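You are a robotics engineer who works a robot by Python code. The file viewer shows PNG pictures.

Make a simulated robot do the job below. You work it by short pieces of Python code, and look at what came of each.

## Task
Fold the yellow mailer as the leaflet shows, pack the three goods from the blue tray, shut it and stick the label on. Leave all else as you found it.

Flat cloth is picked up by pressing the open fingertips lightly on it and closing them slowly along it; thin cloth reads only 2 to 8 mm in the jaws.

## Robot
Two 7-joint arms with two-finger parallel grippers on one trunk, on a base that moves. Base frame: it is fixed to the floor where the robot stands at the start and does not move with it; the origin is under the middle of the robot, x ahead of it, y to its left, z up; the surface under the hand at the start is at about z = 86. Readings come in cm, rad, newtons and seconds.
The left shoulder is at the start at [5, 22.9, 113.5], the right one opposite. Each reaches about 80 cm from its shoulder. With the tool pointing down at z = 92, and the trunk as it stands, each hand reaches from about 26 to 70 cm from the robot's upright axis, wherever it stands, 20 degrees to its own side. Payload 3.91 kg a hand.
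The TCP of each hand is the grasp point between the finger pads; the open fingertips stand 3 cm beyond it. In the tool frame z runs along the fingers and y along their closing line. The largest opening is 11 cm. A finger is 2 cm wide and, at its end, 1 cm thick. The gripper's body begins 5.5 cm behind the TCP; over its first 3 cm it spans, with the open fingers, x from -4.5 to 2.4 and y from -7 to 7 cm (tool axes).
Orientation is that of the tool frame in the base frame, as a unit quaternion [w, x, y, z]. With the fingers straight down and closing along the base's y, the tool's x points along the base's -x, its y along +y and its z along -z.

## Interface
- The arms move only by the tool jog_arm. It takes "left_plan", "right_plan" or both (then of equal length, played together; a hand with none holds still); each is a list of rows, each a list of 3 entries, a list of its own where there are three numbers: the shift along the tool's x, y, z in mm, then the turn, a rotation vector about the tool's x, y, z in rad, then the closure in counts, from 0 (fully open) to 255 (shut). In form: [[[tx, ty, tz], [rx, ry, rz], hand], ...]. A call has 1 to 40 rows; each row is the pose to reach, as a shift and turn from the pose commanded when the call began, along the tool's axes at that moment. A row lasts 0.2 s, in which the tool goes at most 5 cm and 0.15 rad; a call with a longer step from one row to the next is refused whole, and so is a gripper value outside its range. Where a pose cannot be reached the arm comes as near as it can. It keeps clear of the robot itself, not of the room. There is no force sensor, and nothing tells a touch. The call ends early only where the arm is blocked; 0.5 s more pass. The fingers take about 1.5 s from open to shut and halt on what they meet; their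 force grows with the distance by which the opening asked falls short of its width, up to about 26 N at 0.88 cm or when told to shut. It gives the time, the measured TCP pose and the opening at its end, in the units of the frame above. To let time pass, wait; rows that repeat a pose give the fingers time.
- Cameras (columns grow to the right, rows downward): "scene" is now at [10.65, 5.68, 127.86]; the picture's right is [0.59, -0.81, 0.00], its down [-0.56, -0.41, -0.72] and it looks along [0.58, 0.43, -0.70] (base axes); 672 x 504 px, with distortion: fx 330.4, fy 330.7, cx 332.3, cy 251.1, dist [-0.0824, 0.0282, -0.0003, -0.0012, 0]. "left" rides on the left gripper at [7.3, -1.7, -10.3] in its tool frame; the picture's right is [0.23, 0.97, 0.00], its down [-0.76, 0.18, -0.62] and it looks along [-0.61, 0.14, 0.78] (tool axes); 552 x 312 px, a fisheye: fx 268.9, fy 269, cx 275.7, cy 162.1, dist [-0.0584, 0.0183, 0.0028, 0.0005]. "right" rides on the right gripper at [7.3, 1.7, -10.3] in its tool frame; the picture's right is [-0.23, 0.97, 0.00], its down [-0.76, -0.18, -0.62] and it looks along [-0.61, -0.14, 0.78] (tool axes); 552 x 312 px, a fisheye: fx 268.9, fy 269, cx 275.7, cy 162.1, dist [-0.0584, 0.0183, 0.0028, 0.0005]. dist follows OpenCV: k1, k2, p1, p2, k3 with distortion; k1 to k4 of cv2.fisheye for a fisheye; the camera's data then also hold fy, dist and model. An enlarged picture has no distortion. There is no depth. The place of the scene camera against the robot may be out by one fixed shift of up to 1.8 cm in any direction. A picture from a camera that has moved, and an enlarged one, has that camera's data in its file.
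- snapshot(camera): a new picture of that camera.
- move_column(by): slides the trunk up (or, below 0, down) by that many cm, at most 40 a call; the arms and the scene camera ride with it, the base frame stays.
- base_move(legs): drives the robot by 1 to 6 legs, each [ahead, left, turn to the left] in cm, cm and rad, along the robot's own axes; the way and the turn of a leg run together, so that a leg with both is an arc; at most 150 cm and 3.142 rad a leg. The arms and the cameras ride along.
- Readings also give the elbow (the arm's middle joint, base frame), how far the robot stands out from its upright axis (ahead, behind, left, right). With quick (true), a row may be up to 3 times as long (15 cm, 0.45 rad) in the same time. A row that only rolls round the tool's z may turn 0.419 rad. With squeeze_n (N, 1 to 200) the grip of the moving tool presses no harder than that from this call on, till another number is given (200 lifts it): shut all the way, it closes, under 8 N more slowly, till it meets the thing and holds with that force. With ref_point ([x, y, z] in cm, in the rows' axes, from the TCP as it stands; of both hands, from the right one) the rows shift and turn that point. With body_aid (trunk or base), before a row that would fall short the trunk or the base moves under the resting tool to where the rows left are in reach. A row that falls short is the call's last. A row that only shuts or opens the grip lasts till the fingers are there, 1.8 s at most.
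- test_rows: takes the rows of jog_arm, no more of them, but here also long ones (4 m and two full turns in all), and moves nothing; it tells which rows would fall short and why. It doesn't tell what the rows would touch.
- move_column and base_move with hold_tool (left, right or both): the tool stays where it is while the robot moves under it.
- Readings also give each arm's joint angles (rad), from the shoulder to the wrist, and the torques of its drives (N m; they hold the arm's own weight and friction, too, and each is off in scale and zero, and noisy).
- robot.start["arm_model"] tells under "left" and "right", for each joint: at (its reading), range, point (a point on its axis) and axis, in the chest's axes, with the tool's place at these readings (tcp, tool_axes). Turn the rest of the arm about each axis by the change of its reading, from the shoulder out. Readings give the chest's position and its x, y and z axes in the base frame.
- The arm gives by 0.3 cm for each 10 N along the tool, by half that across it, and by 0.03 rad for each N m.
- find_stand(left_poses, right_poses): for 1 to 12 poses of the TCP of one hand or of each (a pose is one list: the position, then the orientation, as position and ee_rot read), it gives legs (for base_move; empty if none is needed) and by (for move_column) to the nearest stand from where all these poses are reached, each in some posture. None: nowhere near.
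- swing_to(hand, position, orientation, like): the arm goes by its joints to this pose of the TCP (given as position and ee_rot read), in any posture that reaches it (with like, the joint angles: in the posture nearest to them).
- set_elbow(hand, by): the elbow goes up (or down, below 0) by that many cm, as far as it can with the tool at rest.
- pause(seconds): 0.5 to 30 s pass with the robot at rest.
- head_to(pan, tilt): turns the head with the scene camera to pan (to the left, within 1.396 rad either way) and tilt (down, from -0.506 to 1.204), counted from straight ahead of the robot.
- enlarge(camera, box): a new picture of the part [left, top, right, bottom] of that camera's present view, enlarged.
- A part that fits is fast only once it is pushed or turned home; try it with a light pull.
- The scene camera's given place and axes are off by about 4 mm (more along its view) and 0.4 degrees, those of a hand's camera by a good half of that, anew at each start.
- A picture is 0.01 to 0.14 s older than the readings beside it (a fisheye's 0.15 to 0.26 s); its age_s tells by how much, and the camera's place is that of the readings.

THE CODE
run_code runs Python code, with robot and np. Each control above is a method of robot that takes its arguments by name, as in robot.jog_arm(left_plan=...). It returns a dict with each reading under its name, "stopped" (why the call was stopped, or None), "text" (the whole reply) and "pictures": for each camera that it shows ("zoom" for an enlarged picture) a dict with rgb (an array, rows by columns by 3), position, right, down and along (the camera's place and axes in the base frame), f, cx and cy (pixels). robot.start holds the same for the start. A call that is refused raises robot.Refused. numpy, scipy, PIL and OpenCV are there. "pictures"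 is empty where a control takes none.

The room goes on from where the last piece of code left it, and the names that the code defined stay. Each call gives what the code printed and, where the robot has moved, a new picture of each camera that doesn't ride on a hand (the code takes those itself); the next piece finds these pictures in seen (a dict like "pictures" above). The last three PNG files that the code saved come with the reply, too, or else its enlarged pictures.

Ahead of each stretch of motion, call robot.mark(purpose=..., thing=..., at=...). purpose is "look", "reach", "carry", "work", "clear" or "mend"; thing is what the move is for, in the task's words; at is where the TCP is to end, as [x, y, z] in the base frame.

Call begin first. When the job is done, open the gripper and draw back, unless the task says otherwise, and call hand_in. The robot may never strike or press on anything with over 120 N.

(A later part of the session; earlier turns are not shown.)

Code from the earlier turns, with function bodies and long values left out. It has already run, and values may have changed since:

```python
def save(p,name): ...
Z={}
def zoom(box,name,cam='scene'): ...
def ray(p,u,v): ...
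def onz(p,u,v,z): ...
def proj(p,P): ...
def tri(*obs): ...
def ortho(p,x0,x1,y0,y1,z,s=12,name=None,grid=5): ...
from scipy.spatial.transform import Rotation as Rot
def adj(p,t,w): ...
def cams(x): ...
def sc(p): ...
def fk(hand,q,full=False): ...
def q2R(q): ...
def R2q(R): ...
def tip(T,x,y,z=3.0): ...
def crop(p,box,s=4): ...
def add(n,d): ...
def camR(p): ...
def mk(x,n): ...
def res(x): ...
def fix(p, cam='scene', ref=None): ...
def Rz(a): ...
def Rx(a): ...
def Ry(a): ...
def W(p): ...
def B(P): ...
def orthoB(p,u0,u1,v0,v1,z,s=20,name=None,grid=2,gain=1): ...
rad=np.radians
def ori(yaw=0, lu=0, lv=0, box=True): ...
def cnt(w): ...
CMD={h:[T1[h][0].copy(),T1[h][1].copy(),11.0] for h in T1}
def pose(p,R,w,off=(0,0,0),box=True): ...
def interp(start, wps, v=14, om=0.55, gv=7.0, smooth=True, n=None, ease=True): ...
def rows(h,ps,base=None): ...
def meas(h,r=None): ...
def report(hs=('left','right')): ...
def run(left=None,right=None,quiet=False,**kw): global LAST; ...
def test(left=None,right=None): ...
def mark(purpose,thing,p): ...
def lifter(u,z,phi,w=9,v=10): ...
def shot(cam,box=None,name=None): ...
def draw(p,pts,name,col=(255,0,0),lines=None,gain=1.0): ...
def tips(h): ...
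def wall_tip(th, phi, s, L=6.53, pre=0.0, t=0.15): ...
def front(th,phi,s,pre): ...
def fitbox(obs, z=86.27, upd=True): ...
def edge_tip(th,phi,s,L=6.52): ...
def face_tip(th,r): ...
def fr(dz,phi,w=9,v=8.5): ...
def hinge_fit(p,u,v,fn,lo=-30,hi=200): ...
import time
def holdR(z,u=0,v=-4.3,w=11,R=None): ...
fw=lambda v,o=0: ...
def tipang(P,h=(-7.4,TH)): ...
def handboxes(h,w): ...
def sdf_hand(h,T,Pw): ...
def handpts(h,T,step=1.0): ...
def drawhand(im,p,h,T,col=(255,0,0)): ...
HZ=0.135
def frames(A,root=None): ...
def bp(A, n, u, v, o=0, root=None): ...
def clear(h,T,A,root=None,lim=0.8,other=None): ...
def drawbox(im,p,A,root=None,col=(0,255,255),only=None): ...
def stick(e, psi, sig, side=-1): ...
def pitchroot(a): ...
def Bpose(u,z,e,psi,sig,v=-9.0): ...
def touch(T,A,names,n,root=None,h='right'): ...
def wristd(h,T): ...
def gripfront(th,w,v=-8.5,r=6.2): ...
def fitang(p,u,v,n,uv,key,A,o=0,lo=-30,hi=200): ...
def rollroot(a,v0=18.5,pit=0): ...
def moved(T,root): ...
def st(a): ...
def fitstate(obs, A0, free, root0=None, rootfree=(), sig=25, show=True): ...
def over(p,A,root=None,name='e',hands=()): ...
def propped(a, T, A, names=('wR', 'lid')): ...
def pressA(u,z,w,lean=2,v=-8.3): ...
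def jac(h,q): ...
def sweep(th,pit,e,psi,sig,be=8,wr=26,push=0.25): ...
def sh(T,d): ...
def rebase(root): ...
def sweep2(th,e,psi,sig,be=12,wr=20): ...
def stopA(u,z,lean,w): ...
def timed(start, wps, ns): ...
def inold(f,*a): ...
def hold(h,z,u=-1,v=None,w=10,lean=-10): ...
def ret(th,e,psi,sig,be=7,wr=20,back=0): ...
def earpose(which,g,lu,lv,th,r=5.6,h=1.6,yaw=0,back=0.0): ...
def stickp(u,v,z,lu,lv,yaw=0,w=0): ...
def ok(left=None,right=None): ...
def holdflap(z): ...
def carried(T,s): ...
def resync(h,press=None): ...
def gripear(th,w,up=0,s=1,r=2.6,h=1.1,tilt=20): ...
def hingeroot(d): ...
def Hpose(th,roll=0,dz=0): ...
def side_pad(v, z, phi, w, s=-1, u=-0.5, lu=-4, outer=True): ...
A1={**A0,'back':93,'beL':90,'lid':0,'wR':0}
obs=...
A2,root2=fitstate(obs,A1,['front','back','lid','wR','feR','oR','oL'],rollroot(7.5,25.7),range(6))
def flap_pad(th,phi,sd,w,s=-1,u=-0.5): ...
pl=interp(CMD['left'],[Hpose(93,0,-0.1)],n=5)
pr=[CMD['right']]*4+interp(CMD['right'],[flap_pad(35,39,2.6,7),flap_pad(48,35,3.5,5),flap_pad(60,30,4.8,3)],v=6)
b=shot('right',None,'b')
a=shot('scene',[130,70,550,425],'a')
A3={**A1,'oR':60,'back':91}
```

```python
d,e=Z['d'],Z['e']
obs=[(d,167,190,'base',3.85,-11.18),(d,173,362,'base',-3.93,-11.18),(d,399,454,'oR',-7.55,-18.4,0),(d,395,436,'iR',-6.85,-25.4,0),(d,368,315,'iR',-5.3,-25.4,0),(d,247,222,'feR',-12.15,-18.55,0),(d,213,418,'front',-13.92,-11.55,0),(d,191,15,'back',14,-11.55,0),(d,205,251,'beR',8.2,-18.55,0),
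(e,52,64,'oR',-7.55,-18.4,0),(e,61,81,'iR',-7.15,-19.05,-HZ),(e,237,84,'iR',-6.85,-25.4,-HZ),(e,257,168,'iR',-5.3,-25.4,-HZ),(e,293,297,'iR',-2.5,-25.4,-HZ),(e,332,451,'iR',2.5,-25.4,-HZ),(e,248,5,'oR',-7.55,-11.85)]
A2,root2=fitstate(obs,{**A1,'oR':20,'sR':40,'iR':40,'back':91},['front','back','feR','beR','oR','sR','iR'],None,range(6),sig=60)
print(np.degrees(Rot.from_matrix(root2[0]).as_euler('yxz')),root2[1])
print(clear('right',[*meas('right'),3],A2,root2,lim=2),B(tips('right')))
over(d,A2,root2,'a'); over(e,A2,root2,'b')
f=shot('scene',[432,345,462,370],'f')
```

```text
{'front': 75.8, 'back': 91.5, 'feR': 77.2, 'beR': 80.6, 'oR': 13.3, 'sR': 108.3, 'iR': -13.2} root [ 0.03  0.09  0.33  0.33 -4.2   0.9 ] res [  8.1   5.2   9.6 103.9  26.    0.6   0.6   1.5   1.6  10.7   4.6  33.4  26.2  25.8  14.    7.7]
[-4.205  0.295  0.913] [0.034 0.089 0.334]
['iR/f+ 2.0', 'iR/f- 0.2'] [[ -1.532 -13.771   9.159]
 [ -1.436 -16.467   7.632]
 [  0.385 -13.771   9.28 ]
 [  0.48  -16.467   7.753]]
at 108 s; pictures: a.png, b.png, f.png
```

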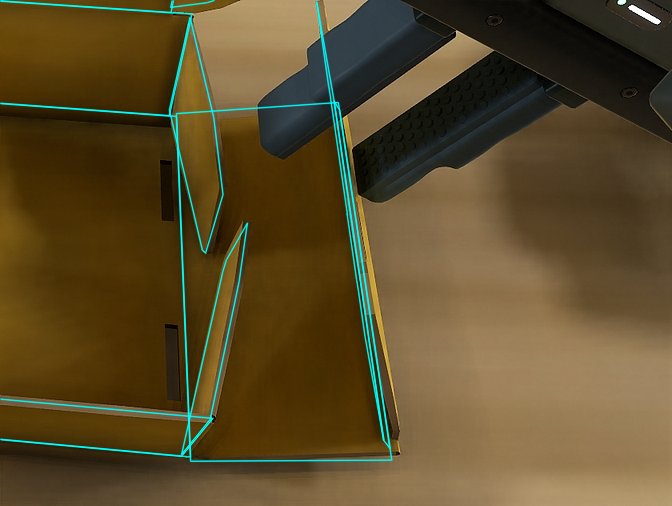

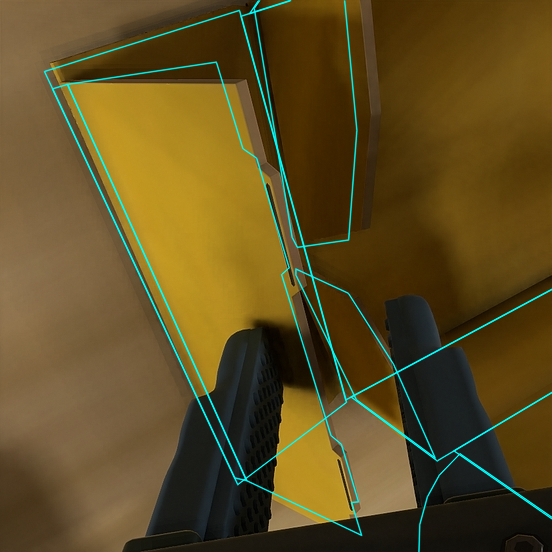

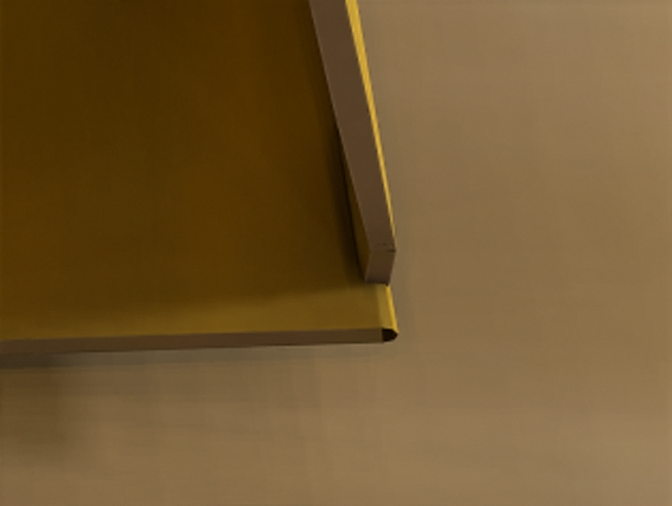

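```python
f=Z['f']
obs=[o for o in obs if o[1:3] not in((368,315),(395,436))]+[(f,382,248,'iR',-6.85,-25.4,0),(f,377,282,'iR',-7.15,-19.05,0),(f,388,335,'oR',-7.55,-18.4,0)]
A2,root2=fitstate(obs,{**A1,'oR':20,'sR':40,'iR':40,'back':91},['front','back','feR','beR','oR','sR','iR'],None,range(6),sig=60)
print(np.degrees(Rot.from_matrix(root2[0]).as_euler('yxz')),root2[1])
print(clear('right',[*meas('right'),3],A2,root2,lim=2),bp(A2,'iR',0,-25.4,0,root2),bp(A2,'oR',0,-18.4,0,root2))
over(d,A2,root2,'a'); over(e,A2,root2,'b')
```

```text
{'front': 90.4, 'back': 99.2, 'feR': 74.2, 'beR': 79.3, 'oR': 1.2, 'sR': 103.0, 'iR': 3.2} root [ -1.19   0.28   1.23  -0.96 -17.97   6.47] res [ 38.1   6.    6.5   0.6  10.7  13.8  10.   51.2  43.1 124.4 106.5  85.9  43.2  29.3 139.7  16.9  23.7]
[-17.88   -1.946   6.218] [-1.187  0.278  1.228]
['wR/f+ 1.2', 'wR/rail -0.7', 'wR/body -0.1', 'iR/f+ 1.3', 'iR/f- 0.1'] [ -1.567 -15.961   8.402] [  0.721 -18.002   2.111]
at 108 s; pictures: a.png, b.png
```

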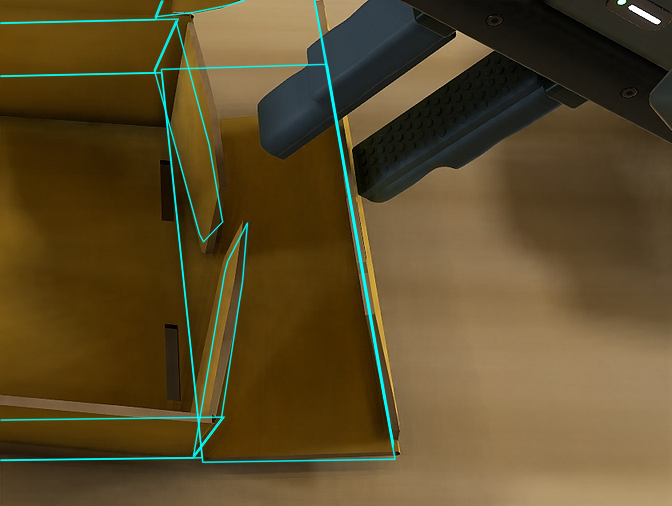

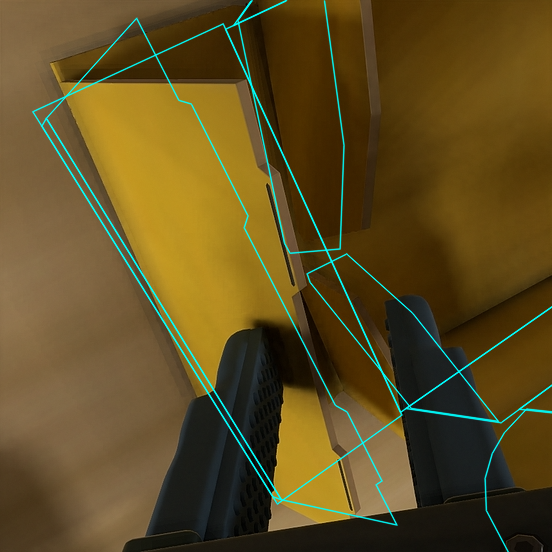

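```python
obs=[o for o in obs if o[0] is not f]+[(f,382,248,'iR',-7.15,-19.05,0),(f,377,282,'sR',-7.15,-18.4,0),(f,388,335,'oR',-7.55,-18.4,0),(d,369,315,'iR',-6.85,-25.4,0)]
obs_=[o for o in obs if o[0] is not f]
A2,root2=fitstate(obs_,{**A1,'oR':20,'sR':45,'iR':45,'back':91},['front','back','feR','beR','oR','sR','iR'],None,range(6),sig=40)
print(np.degrees(Rot.from_matrix(root2[0]).as_euler('yxz')),root2[1])
print(clear('right',[*meas('right'),3],A2,root2,lim=2),bp(A2,'iR',0,-25.4,0,root2),bp(A2,'oR',0,-18.4,0,root2))
over(d,A2,root2,'a'); over(e,A2,root2,'b')
for s_ in (30,45,60,75,90,100):
    A_={**A2,'sR':s_,'iR':A2['sR']+A2['iR']-s_}; uv=proj(f,W([bp(A_,'sR',-7.15,-18.4,0,root2),bp(A_,'sR',-7.15,-19.05,0,root2)])); print(s_,(uv[1]-uv[0]).round(0))
```

```text
{'front': 71.3, 'back': 89.4, 'feR': 77.8, 'beR': 82.0, 'oR': 16.4, 'sR': 84.3, 'iR': 8.6} root [ 0.06 -0.05  0.1  -0.58 -0.63  0.04] res [0.9 2.3 4.6 2.7 1.8 2.3 1.2 3.  2.1 2.9 2.4 2.2 0.3 4.  3.1]
[-0.625 -0.579  0.041] [ 0.065 -0.047  0.096]
['iR/f+ 1.8', 'iR/f- 0.0'] [ -0.018 -15.875   8.871] [  0.056 -18.16    2.262]
30 [ 66. -22.]
45 [ 52. -29.]
60 [ 35. -34.]
75 [ 16. -37.]
90 [ -5. -38.]
100 [-19. -36.]
at 108 s; pictures: a.png, b.png
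```

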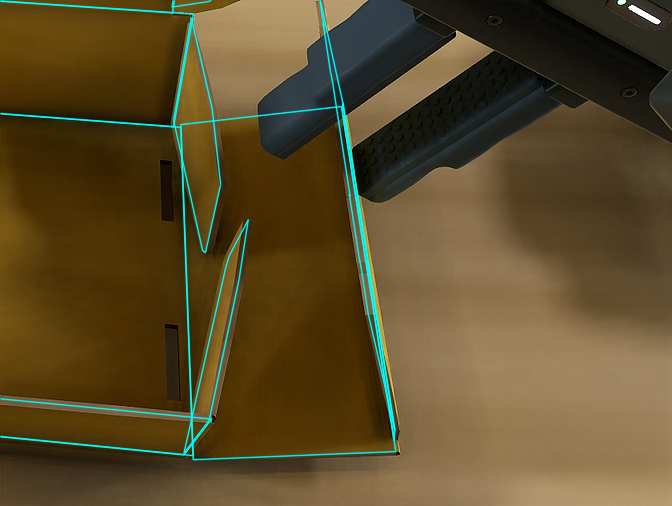

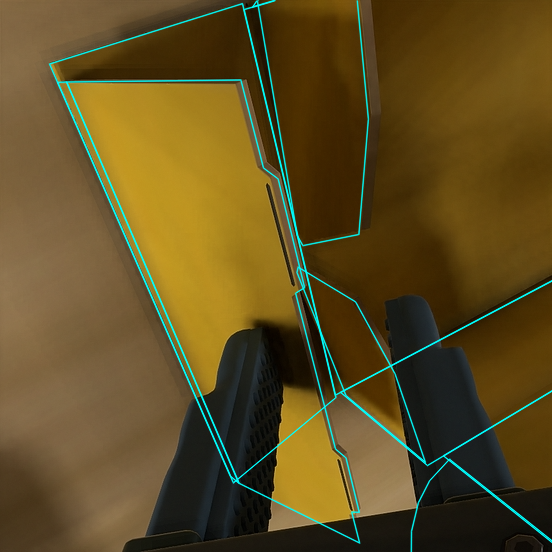

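```python
def gripinner(A,w,s=-1,u=-0.5,up=0,lu=0,vv=23.6):
    n='iR' if s<0 else 'iL'; k=n[1]; d=A['o'+k]+A['s'+k]+A['i'+k]
    return pose(bp(A,n,u,s*vv),ori(0,0,s*(90-d)),w,off=(0,0,up))
Ar={**A2,'oR':11,'sR':44,'iR':3,'back':57,'beL':84}
def pressH(z,lv=-5,w=11): return pose([3.2,2.0,z],ori(0,-2,lv),w,off=(1,-w/2,3))
pl=interp(CMD['left'],[Hpose(t) for t in(80,68)],om=0.5)
op=pl[-1][:2]+[2.5]
pl+=[op]+interp(op,[pressH(1.6,-3),pressH(0.6)+[4],pressH(-0.6)+[4]],v=7,gv=7)
for p in pl[5:]: print(clear('left',p,Ar,lim=0.5),end=' ')
print()
way=[side_pad(-19.3,7.0,30,3.5),gripinner(Ar,4,up=1.8),gripinner(Ar,4)]
pr=interp(CMD['right'],way,v=6)
for p in way[1:]: print(clear('right',p,Ar,lim=1.2))
test(pl,pr)
```

```text
['beL/f+ -0.8', 'beL/f- 0.1'] ['beL/f+ 0.4'] ['beL/f+ 0.5'] [] [] [] [] ['beL/f+ 0.5'] ['beL/f+ 0.3'] ['base/f- 0.2', 'beL/f+ 0.0', 'table 0.46'] ['base/f- -0.5', 'beL/f+ -0.0', 'oL/f+ 0.5', 'table -0.30'] ['base/f- -0.4', 'beL/f+ -0.1', 'oL/f+ 0.1', 'table -0.69'] 
[]
[]
17 every row is in reach
at 108 s; pictures: scene
```

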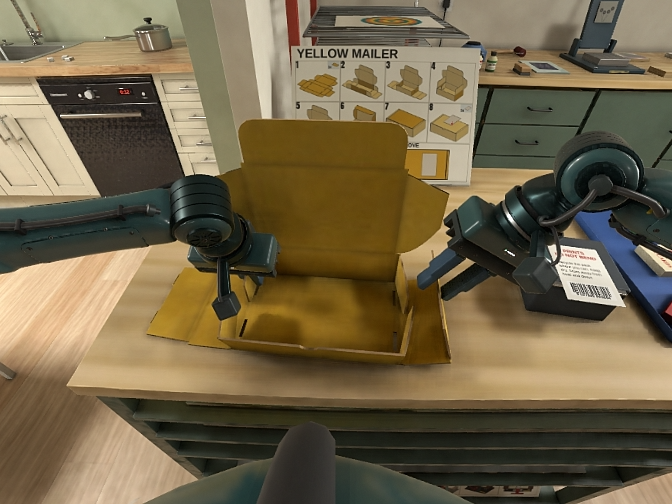

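```python
def pressH(z,lv=-5,w=11): return pose([3.2,2.5,z],ori(0,-2,lv),w,off=(1,-w/2,3))
pl=[CMD['left']]*2+interp(CMD['left'],[Hpose(t) for t in(80,66)],om=0.55)
op=pl[-1][:2]+[4]
mid=sh(op,[-0.3,-0.8,0.3]); mid[2]=9
pl+=[op]+timed(op,[mid,pressH(1.5,-3),pressH(0.5),pressH(-0.55)],[3,4,1,2])
ok(pl,pr)
mark('reach','right side wall of the yellow mailer',pr[-1])
run(pl,pr)
time.sleep(0.5)
d=shot('scene',[380,240,500,380],'d')
e=shot('right',[160,0,400,210],'e')
over(d,Ar,None,'a'); over(e,Ar,None,'b')
```

```text
19 every row is in reach
["left joints allow a turn about the tool's z of: [4.014, -1.92]", "right joints allow a turn about the tool's z of: [5.236, -0.698]"]
left box [3.92 7.81 3.69] err(box) [-0.15  0.09  0.74] rot err [-0.017  0.001 -0.002] w 10.88 q [1.449, 0.445, -1.553, 1.634, 1.398, -1.587, 1.079] elbow [42.24, 67.34, 109.43] tq [8.17, -1.11, 1.82, 0.29, -0.16, 0.67, 0.11]
right box [ -0.45 -21.12   5.72] err(box) [ 0.05 -0.06 -0.06] rot err [-0.003  0.004 -0.001] w 3.94 q [0.951, 1.152, -1.023, 2.065, -1.456, 1.211, -2.239] elbow [26.12, -17.4, 105.66] tq [9.87, 3.02, 4.66, 2.22, 0.58, -0.7, 0.14]
t 112.2 chest [8.8, 32.85, 113.12]
at 112 s; pictures: scene, e.png, a.png, b.png
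```

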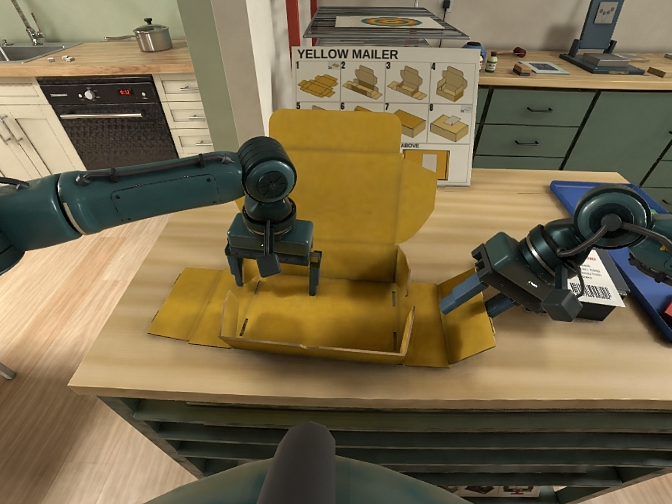

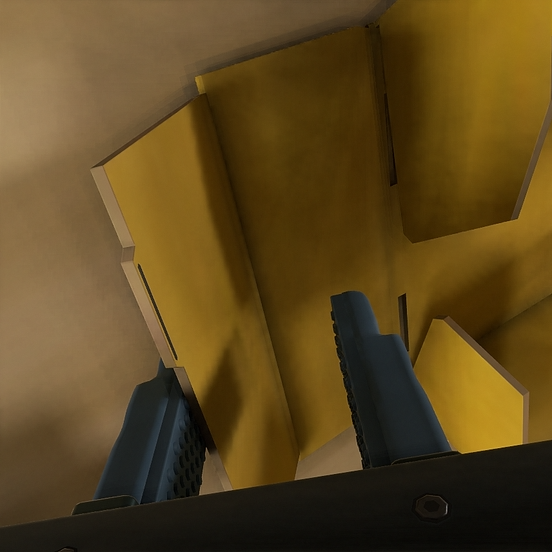

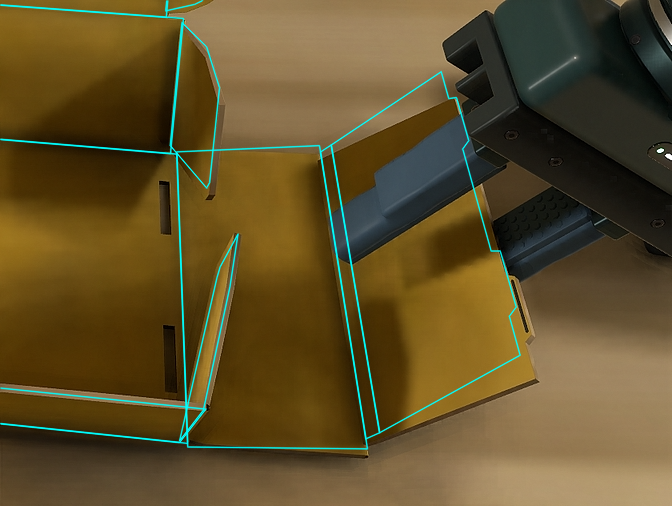

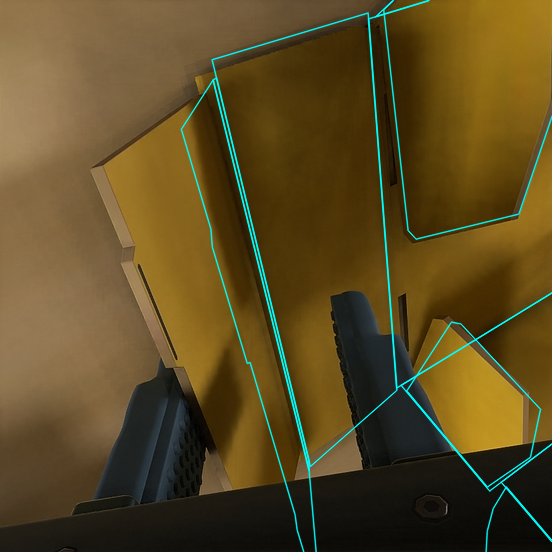

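```python
d,e=Z['d'],Z['e']
obs=[(d,165,207,'base',3.85,-11.18),(d,170,359,'base',-3.93,-11.18),(d,367,456,'oR',-7.55,-18.4,0),(d,537,381,'iR',-6.85,-25.4,0),(d,237,235,'feR',-12.15,-18.55,0),(d,206,409,'front',-13.92,-11.55,0),(d,185,23,'back',14,-11.55,0),(d,210,198,'beR',8.2,-18.55,0),(d,318,160,'oR',7.6,-18.4),
(e,196,77,'oR',-7.55,-18.4,0),(e,98,167,'iR',-6.85,-25.4,0),(e,128,247,'iR',-5.3,-25.4,0),(e,366,27,'oR',-7.55,-11.85),(e,299,455,'oR',7.6,-18.4)]
A2,root2=fitstate(obs,{**Ar},['front','back','feR','beR','oR','sR','iR'],None,[0,1,5],sig=15)
print(clear('right',[*meas('right'),4],A2,root2,lim=2),B(tips('left')))
```

```text
{'front': 69.3, 'back': 64.3, 'feR': 78.3, 'beR': 81.2, 'oR': 1.5, 'sR': 44.5, 'iR': 2.8} root [ 0.16 -0.04  0.    0.    0.    0.24] res [1.  3.5 2.9 4.  4.2 1.9 4.2 1.  5.2 4.4 3.8 2.5 7.3 6. ]
['iR/f- 0.1', 'table 1.58'] [[ 3.064 13.506  1.051]
 [ 3.072  2.532  0.282]
 [ 4.983 13.502  1.116]
 [ 4.991  2.529  0.348]]
at 112 s; pictures: none, as the robot has not moved
```

```python
rebase(root2); Ar=dict(A2)
g0=gripinner(Ar,0)
gs=interp(CMD['right'],[g0[:2]+[2.0]],n=3)+[g0,g0]
sts=[dict(Ar,oR=o,sR=s_) for o,s_ in((10,44),(25,44),(42,42),(58,36),(75,27))]
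for A in [Ar]+sts: print(clear('right',gripinner(A,0),A,lim=1.5,other=CMD['left']))
pr=gs+interp(g0,[gripinner(A,0) for A in sts],v=6,om=0.45)
ok(None,pr)
mark('work','right side wall of the yellow mailer',pr[-1])
run(None,pr); report(['left'])
time.sleep(0.5)
d=shot('scene',[340,220,500,380],'d')
e=shot('right',[160,0,400,210],'e')
over(d,sts[-1],None,'a'); over(e,sts[-1],None,'b')
```

```text
BX [51.45 34.35 86.  ] -5.93
['sR/f+ 1.4', 'sR/f- 1.4', 'iR/f+ -0.1', 'iR/f- -0.1', 'table 1.28', 'disp 2.1']
['sR/f+ 1.4', 'sR/f- 1.4', 'iR/f+ -0.1', 'iR/f- -0.1']
['sR/f+ 1.4', 'sR/f- 1.4', 'iR/f+ -0.1', 'iR/f- -0.1']
['sR/f+ 1.4', 'sR/f- 1.4', 'iR/f+ -0.1', 'iR/f- -0.1']
['sR/f+ 1.4', 'sR/f- 1.4', 'iR/f+ -0.1', 'iR/f- -0.1']
['sR/f+ 1.4', 'sR/f- 1.4', 'iR/f+ -0.1', 'iR/f- -0.1']
18 every row is in reach
["right joints allow a turn about the tool's z of: [4.712, -1.222]"]
right box [ -0.48 -12.43  11.29] err(box) [ 0.02 -0.17 -0.21] rot err [-0.003 -0.004 -0.001] w 0.2 q [1.606, 0.468, -1.52, 1.841, -1.55, 1.885, -1.663] elbow [42.72, -2.33, 114.18] tq [15.05, 0.03, 5.07, -0.07, 0.75, -0.13, 0.08]
t 117.1 chest [8.78, 32.71, 113.05]
left box [3.88 7.6  3.67] err(box) [-0.07 -0.14  0.72] rot err [-0.025  0.    -0.002] w 10.99 q [1.466, 0.445, -1.571, 1.634, 1.415, -1.569, 1.08] elbow [42.19, 67.55, 109.86] tq [9.07, 0.64, 0.72, 0.26, -0.44, -0.52, 0.06]
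t 117.1 chest [8.78, 32.71, 113.05]
at 117 s; pictures: scene, e.png, a.png, b.png
```

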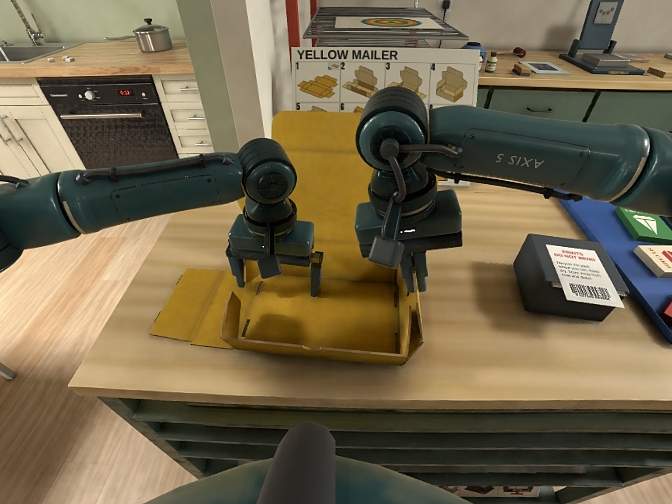

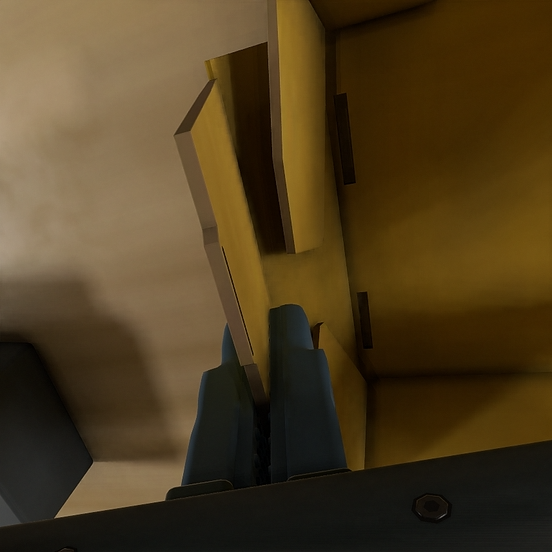

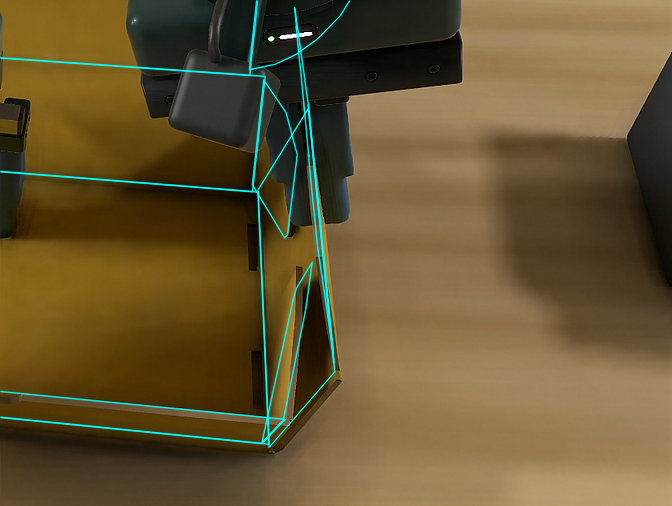

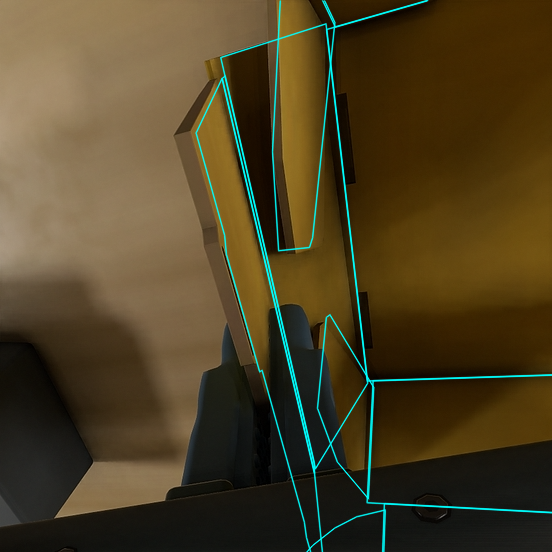

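```python
d,e=Z['d'],Z['e']
obs=[(d,253,247,'base',3.85,-11.18),(d,257,379,'base',-3.93,-11.18),(d,341,380,'oR',-7.55,-18.4,0),(d,274,452,'oR',-7.55,-11.85,0),(d,299,267,'feR',-12.15,-18.55,0),(d,288,425,'front',-13.92,-11.55,0),(e,345,138,'base',-3.93,-11.18),(e,365,320,'base',3.85,-11.18),(e,206,61,'oR',-7.55,-18.4,0),(e,183,134,'iR',-6.85,-25.4,0),(e,290,253,'feR',-12.15,-18.55,0)]
A2,root2=fitstate(obs,{**sts[-1]},['front','feR','oR','sR','iR'],None,[0,1,5],sig=10)
rebase(root2)
thb=64
way=[sh(CMD['left'],[0.1,0.5,1.7])+[6],sh(gripear(thb,6,0.2),[0,-0.6,0]),gripear(thb,2.5)]
way[0][2]=10.4
p1=interp(CMD['left'],way,v=7,gv=7)+[gripear(thb,0)]*2
for p in p1: print(clear('left',p,{**A2,'back':thb,'beL':86},lim=0.3),end=' ')
G0=gripear(thb,0); TH0=thb
def Hhold(th,pre=2,dz=-0.2):
    R=Rx(rad(pre)); c=np.array([0,11.5,0]); return sh(moved(Hpose(th),(R,c-R@c)),[0,0,dz])
pl=p1+interp(p1[-1],[Hpose(76),Hhold(88)],om=0.45)
Arest=dict(A2,oR=44,sR=44,iR=3,back=88,beL=90)
rel=interp(CMD['right'],[gripinner(dict(A2,oR=60,sR=36),0),gripinner(Arest,0)],v=7)
rel+=[rel[-1][:2]+[2.5]]
def pusher(A,dd,phi,w,s=-1,u=-0.3,back=0,lu=-3):
    n='iR' if s<0 else 'iL'; h='right' if s<0 else 'left'; nn=frames(A)[n][0][:,2]
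    dr=A['o'+n[1]]+A['s'+n[1]]+A['i'+n[1]]
    k=float(np.clip((195-dr-phi*0)/30,0,1))   # contact moves from the finger's back corner to the pad's edge
    T=pose(bp(A,n,u,s*(19.05+dd),-HZ),ori(0,lu,s*phi),w,off=(0,-s*(w/2+0.9*k),3))
    return sh(T,-back*nn)
P0=pusher(Arest,4.3,15,5.5,back=1.6)
top=bp(Arest,'iR',-0.3,-25.4)
rel+=interp(rel[-1],[gripinner(Arest,3,up=6.2),sh(pusher(Arest,7.6,9,5,back=1.4),[0,0,0.3]),P0],v=11)
for p in rel[-10:]: print(clear('right',p,Arest,lim=0.6),end=' ')
pr=[CMD['right']]*(len(pl)-1)+rel
ok(pl,pr)
mark('work','right side wall of the yellow mailer',pr[-1])
run(pl,pr)
time.sleep(0.5)
d=shot('scene',[300,190,500,380],'d')
e=shot('right',[160,0,420,230],'e')
over(d,Arest,None,'a'); over(e,Arest,None,'b')
```

```text
{'front': 68.6, 'feR': 84.4, 'oR': 73.8, 'sR': 28.7, 'iR': 3.5} root [ 0.09 -0.34  0.    0.    0.   -0.71] res [5.4 6.  6.2 3.3 7.4 3.3 3.9 0.8 4.2 3.6 4.8]
BX [51.5 34.  86. ] -6.64
['base/f- -0.2', 'table 0.01'] [] [] [] [] [] [] [] [] ['beL/f+ -0.5', 'beL/f- 0.0'] ['beL/f+ -0.5', 'beL/f- 0.0'] [] [] [] [] [] [] [] [] [] [] 31 every row is in reach
["left joints allow a turn about the tool's z of: [4.189, -1.92]", "right joints allow a turn about the tool's z of: [5.061, -0.873]"]
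left box [ 3.96 11.23  4.25] err(box) [-0.   -0.12  0.27] rot err [-0.022  0.001  0.008] w 0.23 q [1.449, 0.644, -1.578, 1.895, 1.157, -1.41, 1.169] elbow [39.5, 72.48, 109.86] tq [11.15, -0.5, 3.59, 1.1, 0.05, -0.44, -0.32]
right box [ -0.43 -22.65  11.59] err(box) [-0.03 -0.11 -0.02] rot err [ 0.002  0.006 -0.003] w 5.47 q [1.47, 1.126, -1.354, 2.114, -1.464, 1.443, -2.04] elbow [29.3, -17.01, 112.02] tq [10.44, 0.18, 4.09, 0.13, 0.38, -0.48, 0.15]
t 124.9 chest [8.88, 32.97, 113.14]
at 125 s; pictures: scene, e.png, a.png, b.png
```

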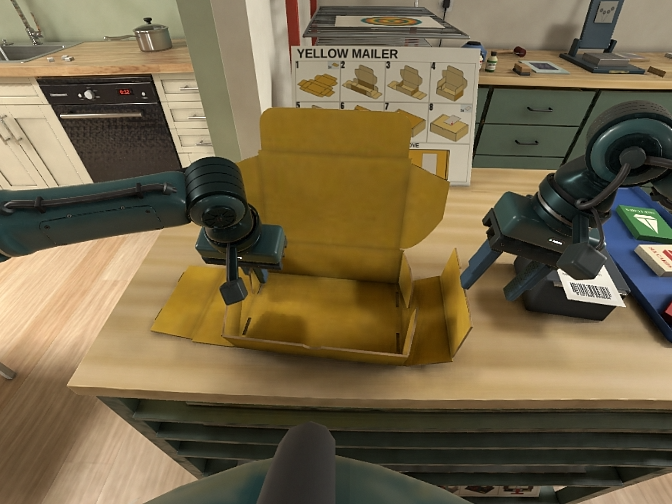

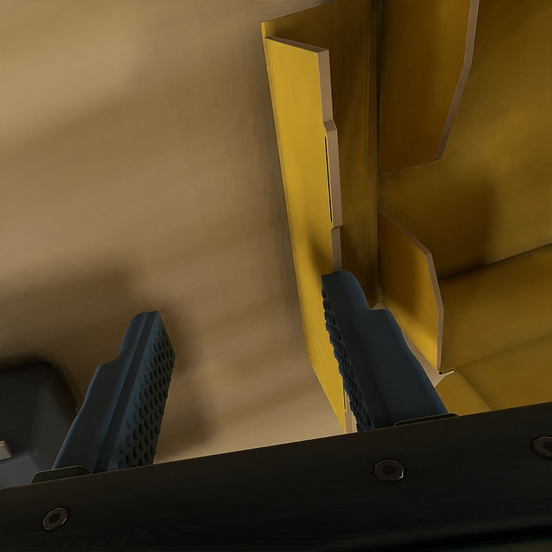

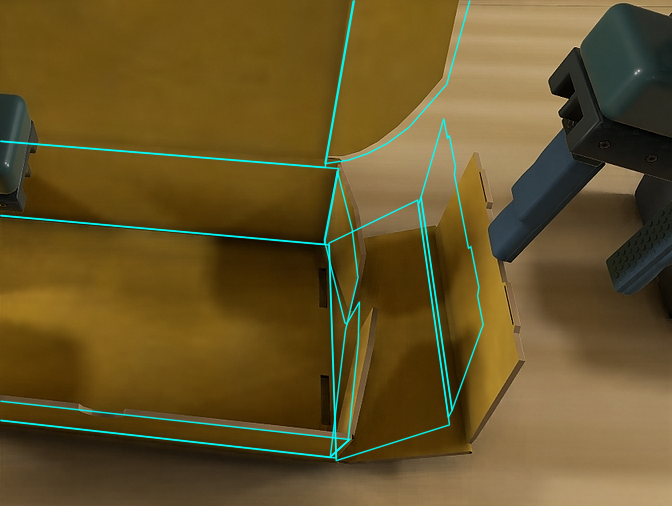

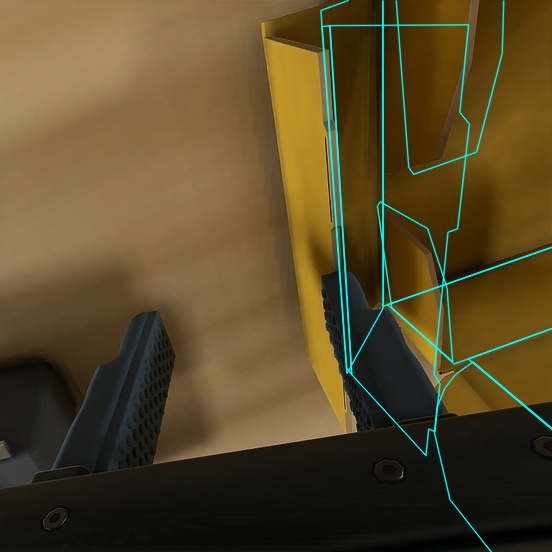

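```python
d,e=Z['d'],Z['e']
obs=[(d,323,288,'base',3.85,-11.18),(d,325,400,'base',-3.93,-11.18),(d,471,453,'oR',-7.55,-18.4,0),(d,521,360,'iR',-6.85,-25.4,0),(d,476,153,'iR',6.9,-25.4,0),(d,375,309,'feR',-12.15,-18.55,0),(d,352,437,'front',-13.92,-11.55,0),(d,339,163,'back',14,-11.55,0),(d,442,78,'wR',20.6,-16.4),(e,262,24,'oR',-7.55,-18.4,0),(e,323,49,'iR',-6.85,-25.4,0),(e,441,156,'feR',-12.15,-18.55,0),(e,431,252,'beR',12.25,-18.55,0),(e,441,372,'back',14,-11.55,0)]
A2,root2=fitstate(obs,{**Arest,'oR':28},['front','back','lid','wR','feR','beR','oR','sR','iR'],None,[0,1,5],sig=10)
rebase(root2); print(clear('right',[*meas('right'),5.5],A2,None,lim=2),B(tips('right')),bp(A2,'iR',0,-25.4))
print([bp(A2,'feR',*p).round(1) for p in((-13.72,-11.5),(-13.42,-16.05),(-12.15,-18.55))],[bp(A2,'beR',*p).round(1) for p in((13.8,-11.5),(13.5,-16.05),(12.25,-18.55))])
```

```text
{'front': 70.4, 'back': 80.3, 'lid': -5.1, 'wR': 19.4, 'feR': 76.6, 'beR': 79.6, 'oR': 22.7, 'sR': 49.4, 'iR': 13.5} root [-0.07 -0.14  0.    0.    0.   -0.23] res [1.2 1.8 1.7 1.8 1.6 5.5 0.1 2.7 1.  5.1 1.5 4.2 0.8 7.6]
BX [51.41 33.87 86.  ] -6.87
['iR/f+ -0.2'] [[ -1.13  -19.031   9.381]
 [ -1.059 -24.427   7.923]
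 [  0.788 -19.03    9.471]
 [  0.859 -24.426   8.013]] [  0.    -18.578   9.615]
[array([ -9.5, -11.5,   6.1]), array([ -5.2, -12.6,   7.3]), array([ -2.5, -13.1,   6.9])] [array([  8.5, -11.5,   6.4]), array([  4.1, -12.3,   6.9]), array([  1.4, -12.8,   6. ])]
at 125 s; pictures: none, as the robot has not moved
```

```python
A1=dict(A2,back=86,lid=-3,wR=3,beL=90)
def S(o,s_,i_,side='R'): return {**A1,'o'+side:o,'s'+side:s_,'i'+side:i_}
c0=CMD['right']
way=[sh(c0,[0,-0.3,2.0]),sh(c0,[0,-3.2,1.7]),sh(c0,[0,-3.3,-1.2])+[8]]
PS=[(S(40,46,5),4.0,15,5.5),(S(60,57,5),4.0,15,5.5),(S(77,72,6),4.0,14,5.5),(S(86,88,6),4.0,11,5.5)]
PP=[pusher(*p) for p in PS]
for T,p in zip(PP,PS): print(B(tip(T,0,2.75)).round(1),clear('right',T,p[0],lim=0.9,other=Hhold(94)))
pr=interp(c0,way,v=9); pr+=interp(pr[-1],PP,v=6)
pl=interp(CMD['left'],[Hhold(94)],n=3)
ok(pl,pr)
mark('work','right side wall of the yellow mailer',pr[-1])
run(pl,pr)
time.sleep(0.5)
d=shot('scene',[280,210,460,380],'d')
e=shot('right',[160,0,420,230],'e')
over(d,PS[-1][0],None,'a'); over(e,PS[-1][0],None,'b')
```

```text
[ -0.3 -17.8   8.8] ['iR/f+ -0.1']
[ -0.3 -13.7   9.6] ['iR/f+ -0.0']
[ -0.3 -10.1   8.4] ['iR/f+ 0.0']
[-0.3 -8.1  6.8] ['feR/f- 0.8', 'beR/f- 0.7', 'iR/f+ -0.1']
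20 every row is in reach
["left joints allow a turn about the tool's z of: [4.538, -2.793]", "right joints allow a turn about the tool's z of: [4.712, -1.222]"]
left box [ 3.53 11.29  3.74] err(box) [-0.05 -0.25  0.13] rot err [-0.022 -0.002  0.006] w 0.23 q [1.429, 0.677, -1.597, 1.981, 1.021, -1.374, 1.244] elbow [38.64, 73.88, 109.43] tq [10.57, 0.07, 3.24, 1.7, 0.23, -0.78, -0.26]
right box [ -0.35 -11.43   9.98] err(box) [ 0.08 -0.06  0.78] rot err [0.014 0.002 0.003] w 5.51 q [1.517, 0.74, -1.457, 2.028, -1.587, 1.447, -1.738] elbow [38.1, -9.51, 111.75] tq [8.04, -0.25, 1.08, -0.62, -0.12, -0.06, 0.17]
t 129.3 chest [8.74, 32.83, 112.84]
at 130 s; pictures: scene, e.png, a.png, b.png
```

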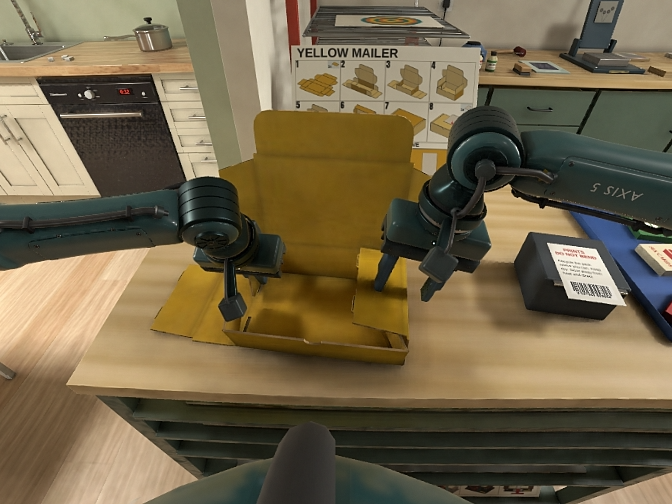

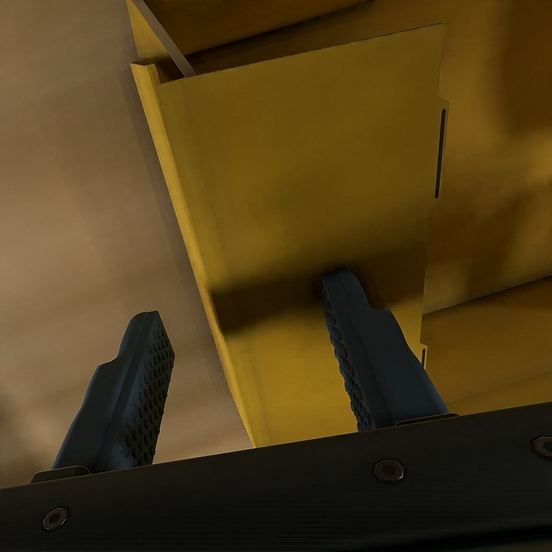

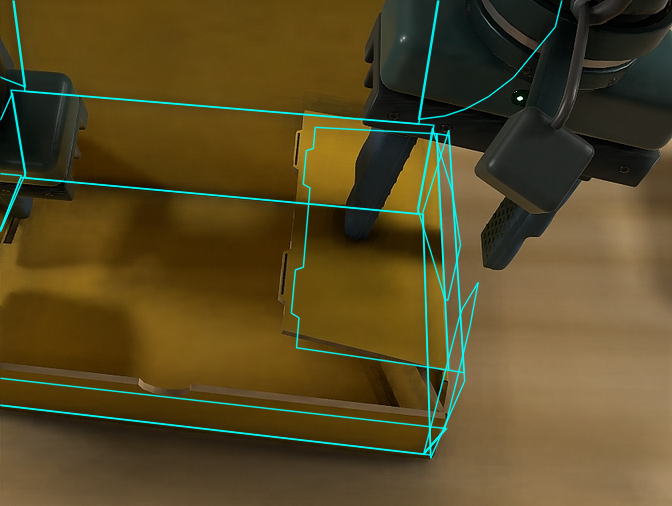

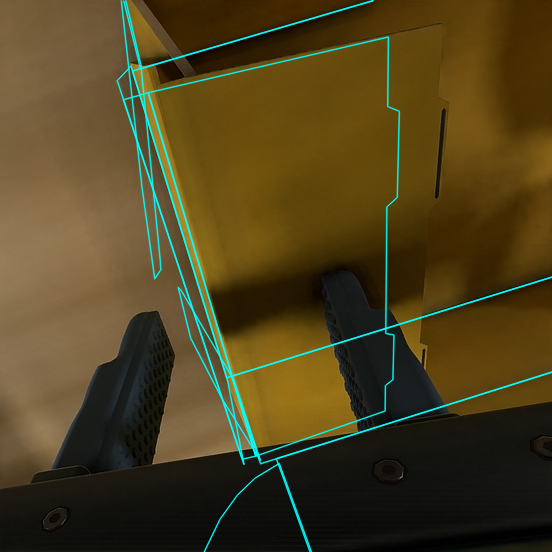

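```python
c=shot('left',[0,0,260,200],'c')
f=shot('scene',[345,300,425,370],'f')
g=shot('scene',[335,225,425,300],'g')
```

```text
at 130 s; pictures: c.png, f.png, g.png
```

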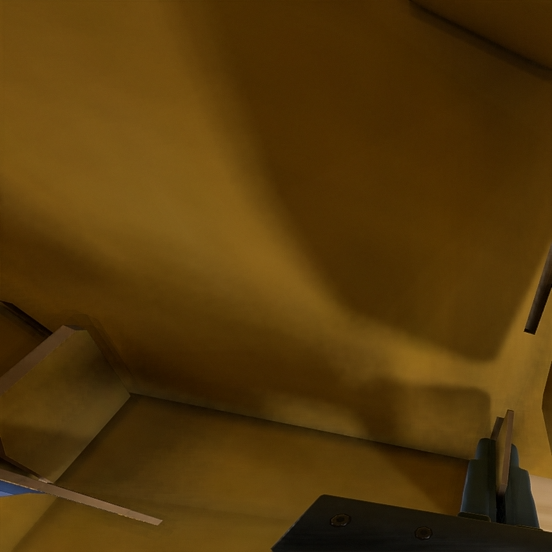

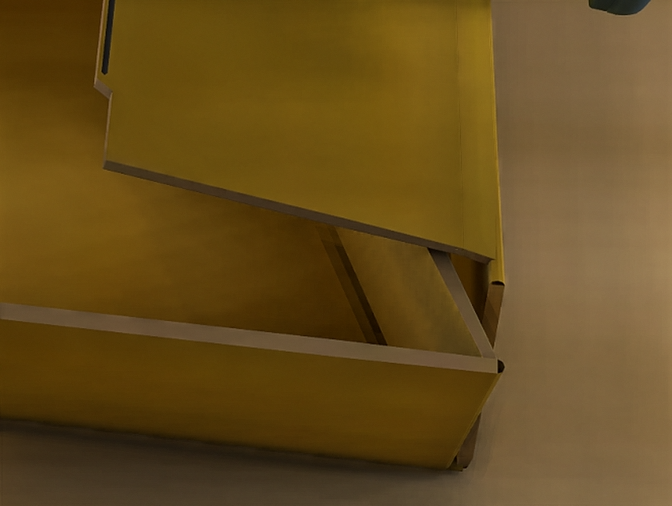

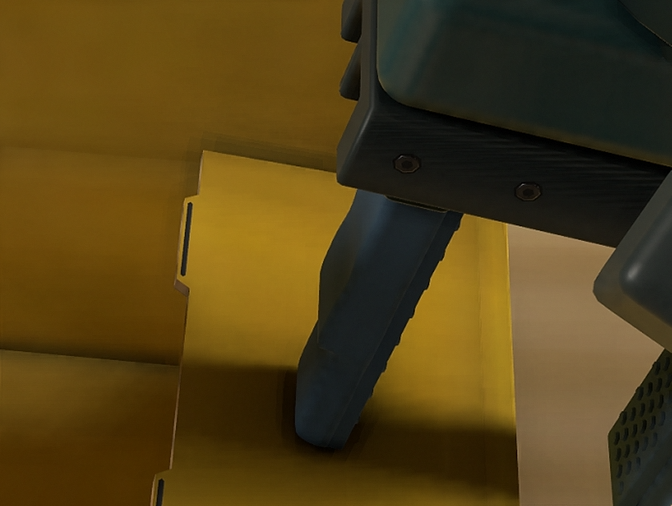

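```python
c,f,g,d,e=Z['c'],Z['f'],Z['g'],Z['d'],Z['e']
obs=[(f,105,165,'iR',-6.85,-25.4,0),(f,497,283,'oR',-7.55,-18.4,0),(f,462,462,'oR',-7.55,-11.85,0),(f,498,366,'front',-13.92,-11.55,0),(g,203,150,'iR',6.9,-25.4,-HZ),(e,442,24,'iR',-6.85,-25.4,-HZ),(e,132,63,'oR',-7.55,-18.4,-HZ),(c,131,393,'base',7.32,-11.37),(c,161,522,'iR',6.9,-25.4,0),(c,66,326,'beR',8.0,-18.45,0),(d,140,382,'front',-13.92,1.1,0)]
A2,root2=fitstate(obs,{**S(88,80,6),'feR':120,'beR':110},['front','beR','oR','sR','iR'],None,[0,1,5],sig=15)
for ang in (100,110,120,130):
    A_={**A2,'feR':ang}; print(ang,proj(f,W([bp(A_,'feR',-13.72,-11.5,0,root2),bp(A_,'feR',-13.6,-13.5,0,root2),bp(A_,'feR',-13.42,-16.05,0,root2)])).round(0).tolist())
A2['feR']=115
over(f,A2,root2,'a'); over(c,A2,root2,'b')
h=shot('left',[0,60,120,220],'h'); over(h,A2,root2,'c')
print(B(tips('right')))
```

```text
{'front': 75.4, 'beR': 124.5, 'oR': 92.4, 'sR': 75.8, 'iR': 2.3} root [-0.08  0.01  0.    0.    0.    0.01] res [1.7 3.3 9.4 1.5 1.7 3.7 9.8 1.5 1.6 8.6 2.7]
100 [[495.0, 369.0], [473.0, 255.0], [447.0, 119.0]]
110 [[495.0, 369.0], [453.0, 258.0], [404.0, 125.0]]
120 [[495.0, 369.0], [435.0, 264.0], [363.0, 139.0]]
130 [[495.0, 369.0], [418.0, 274.0], [325.0, 159.0]]
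[[ -1.193  -8.064   7.573]
 [ -1.124 -13.576   6.424]
 [  0.724  -8.06    7.669]
 [  0.793 -13.572   6.521]]
at 130 s; pictures: b.png, h.png, c.png
```

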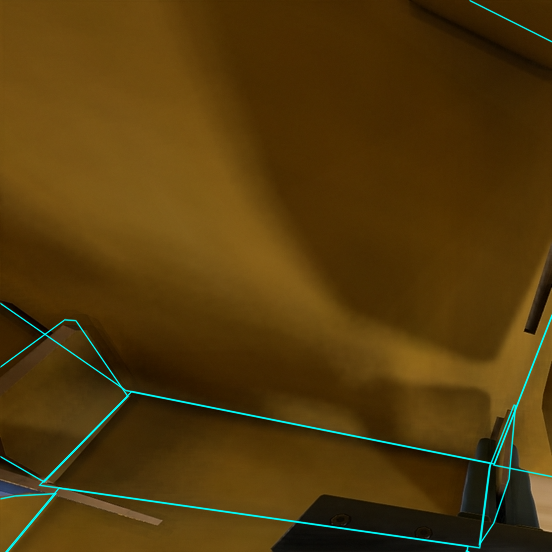

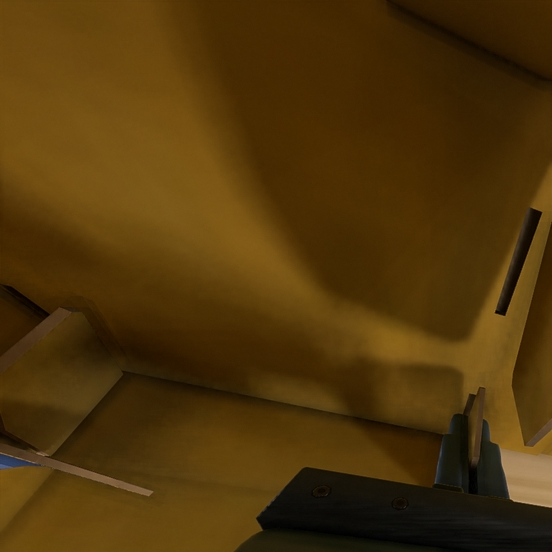

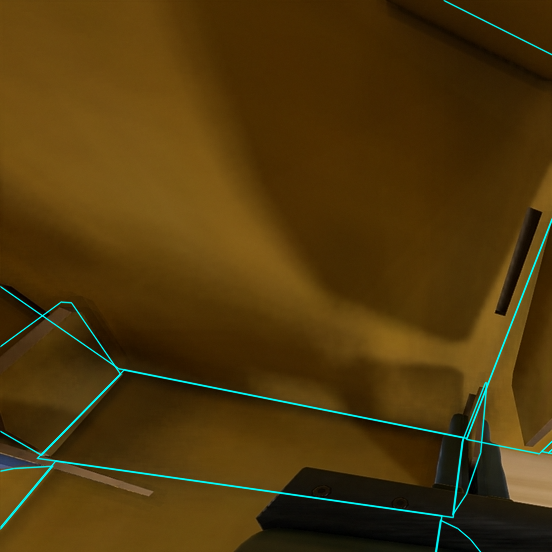

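```python
PS=[(S(88,68,3),3.65,11,5.5),(S(80,70,3),3.65,11,5.5),(S(78,86,4),3.65,10,5.5),(S(78,98,6),3.65,8,5.5)]
PP=[pusher(*p) for p in PS]
for T,p in zip(PP,PS): print(B(tip(T,0,2.75)).round(1),clear('right',T,{**p[0],'feR':85,'beR':85},lim=0.6))
pr=interp(CMD['right'],PP[:2],v=4); pr+=[pr[-1]]
pr+=interp(pr[-1],PP[2:],v=3.5)
mark('mend','right side wall of the yellow mailer',pr[-1])
run(None,pr)
time.sleep(0.5)
c=shot('left',[0,60,120,220],'c')
f=shot('scene',[345,300,425,370],'f')
e=shot('right',[160,0,420,230],'e')
```

```text
[-0.3 -9.   8.2] ['iR/f+ -0.1']
[ -0.3 -10.1   8.5] ['iR/f+ -0.1']
[-0.3 -9.8  7.5] ['iR/f+ -0.0']
[-0.3 -9.3  6.5] ['iR/f+ -0.1']
["right joints allow a turn about the tool's z of: [4.712, -1.222]"]
right box [ -0.4  -12.51   9.87] err(box) [ 0.04 -0.08  0.74] rot err [ 0.024 -0.     0.006] w 5.6 q [1.524, 0.752, -1.461, 2.035, -1.59, 1.485, -1.742] elbow [37.95, -9.62, 111.93] tq [6.76, 1.35, 0.85, -0.13, -0.38, 0.63, -0.02]
t 132.0 chest [8.73, 32.87, 112.83]
at 132 s; pictures: scene, c.png, f.png, e.png
```

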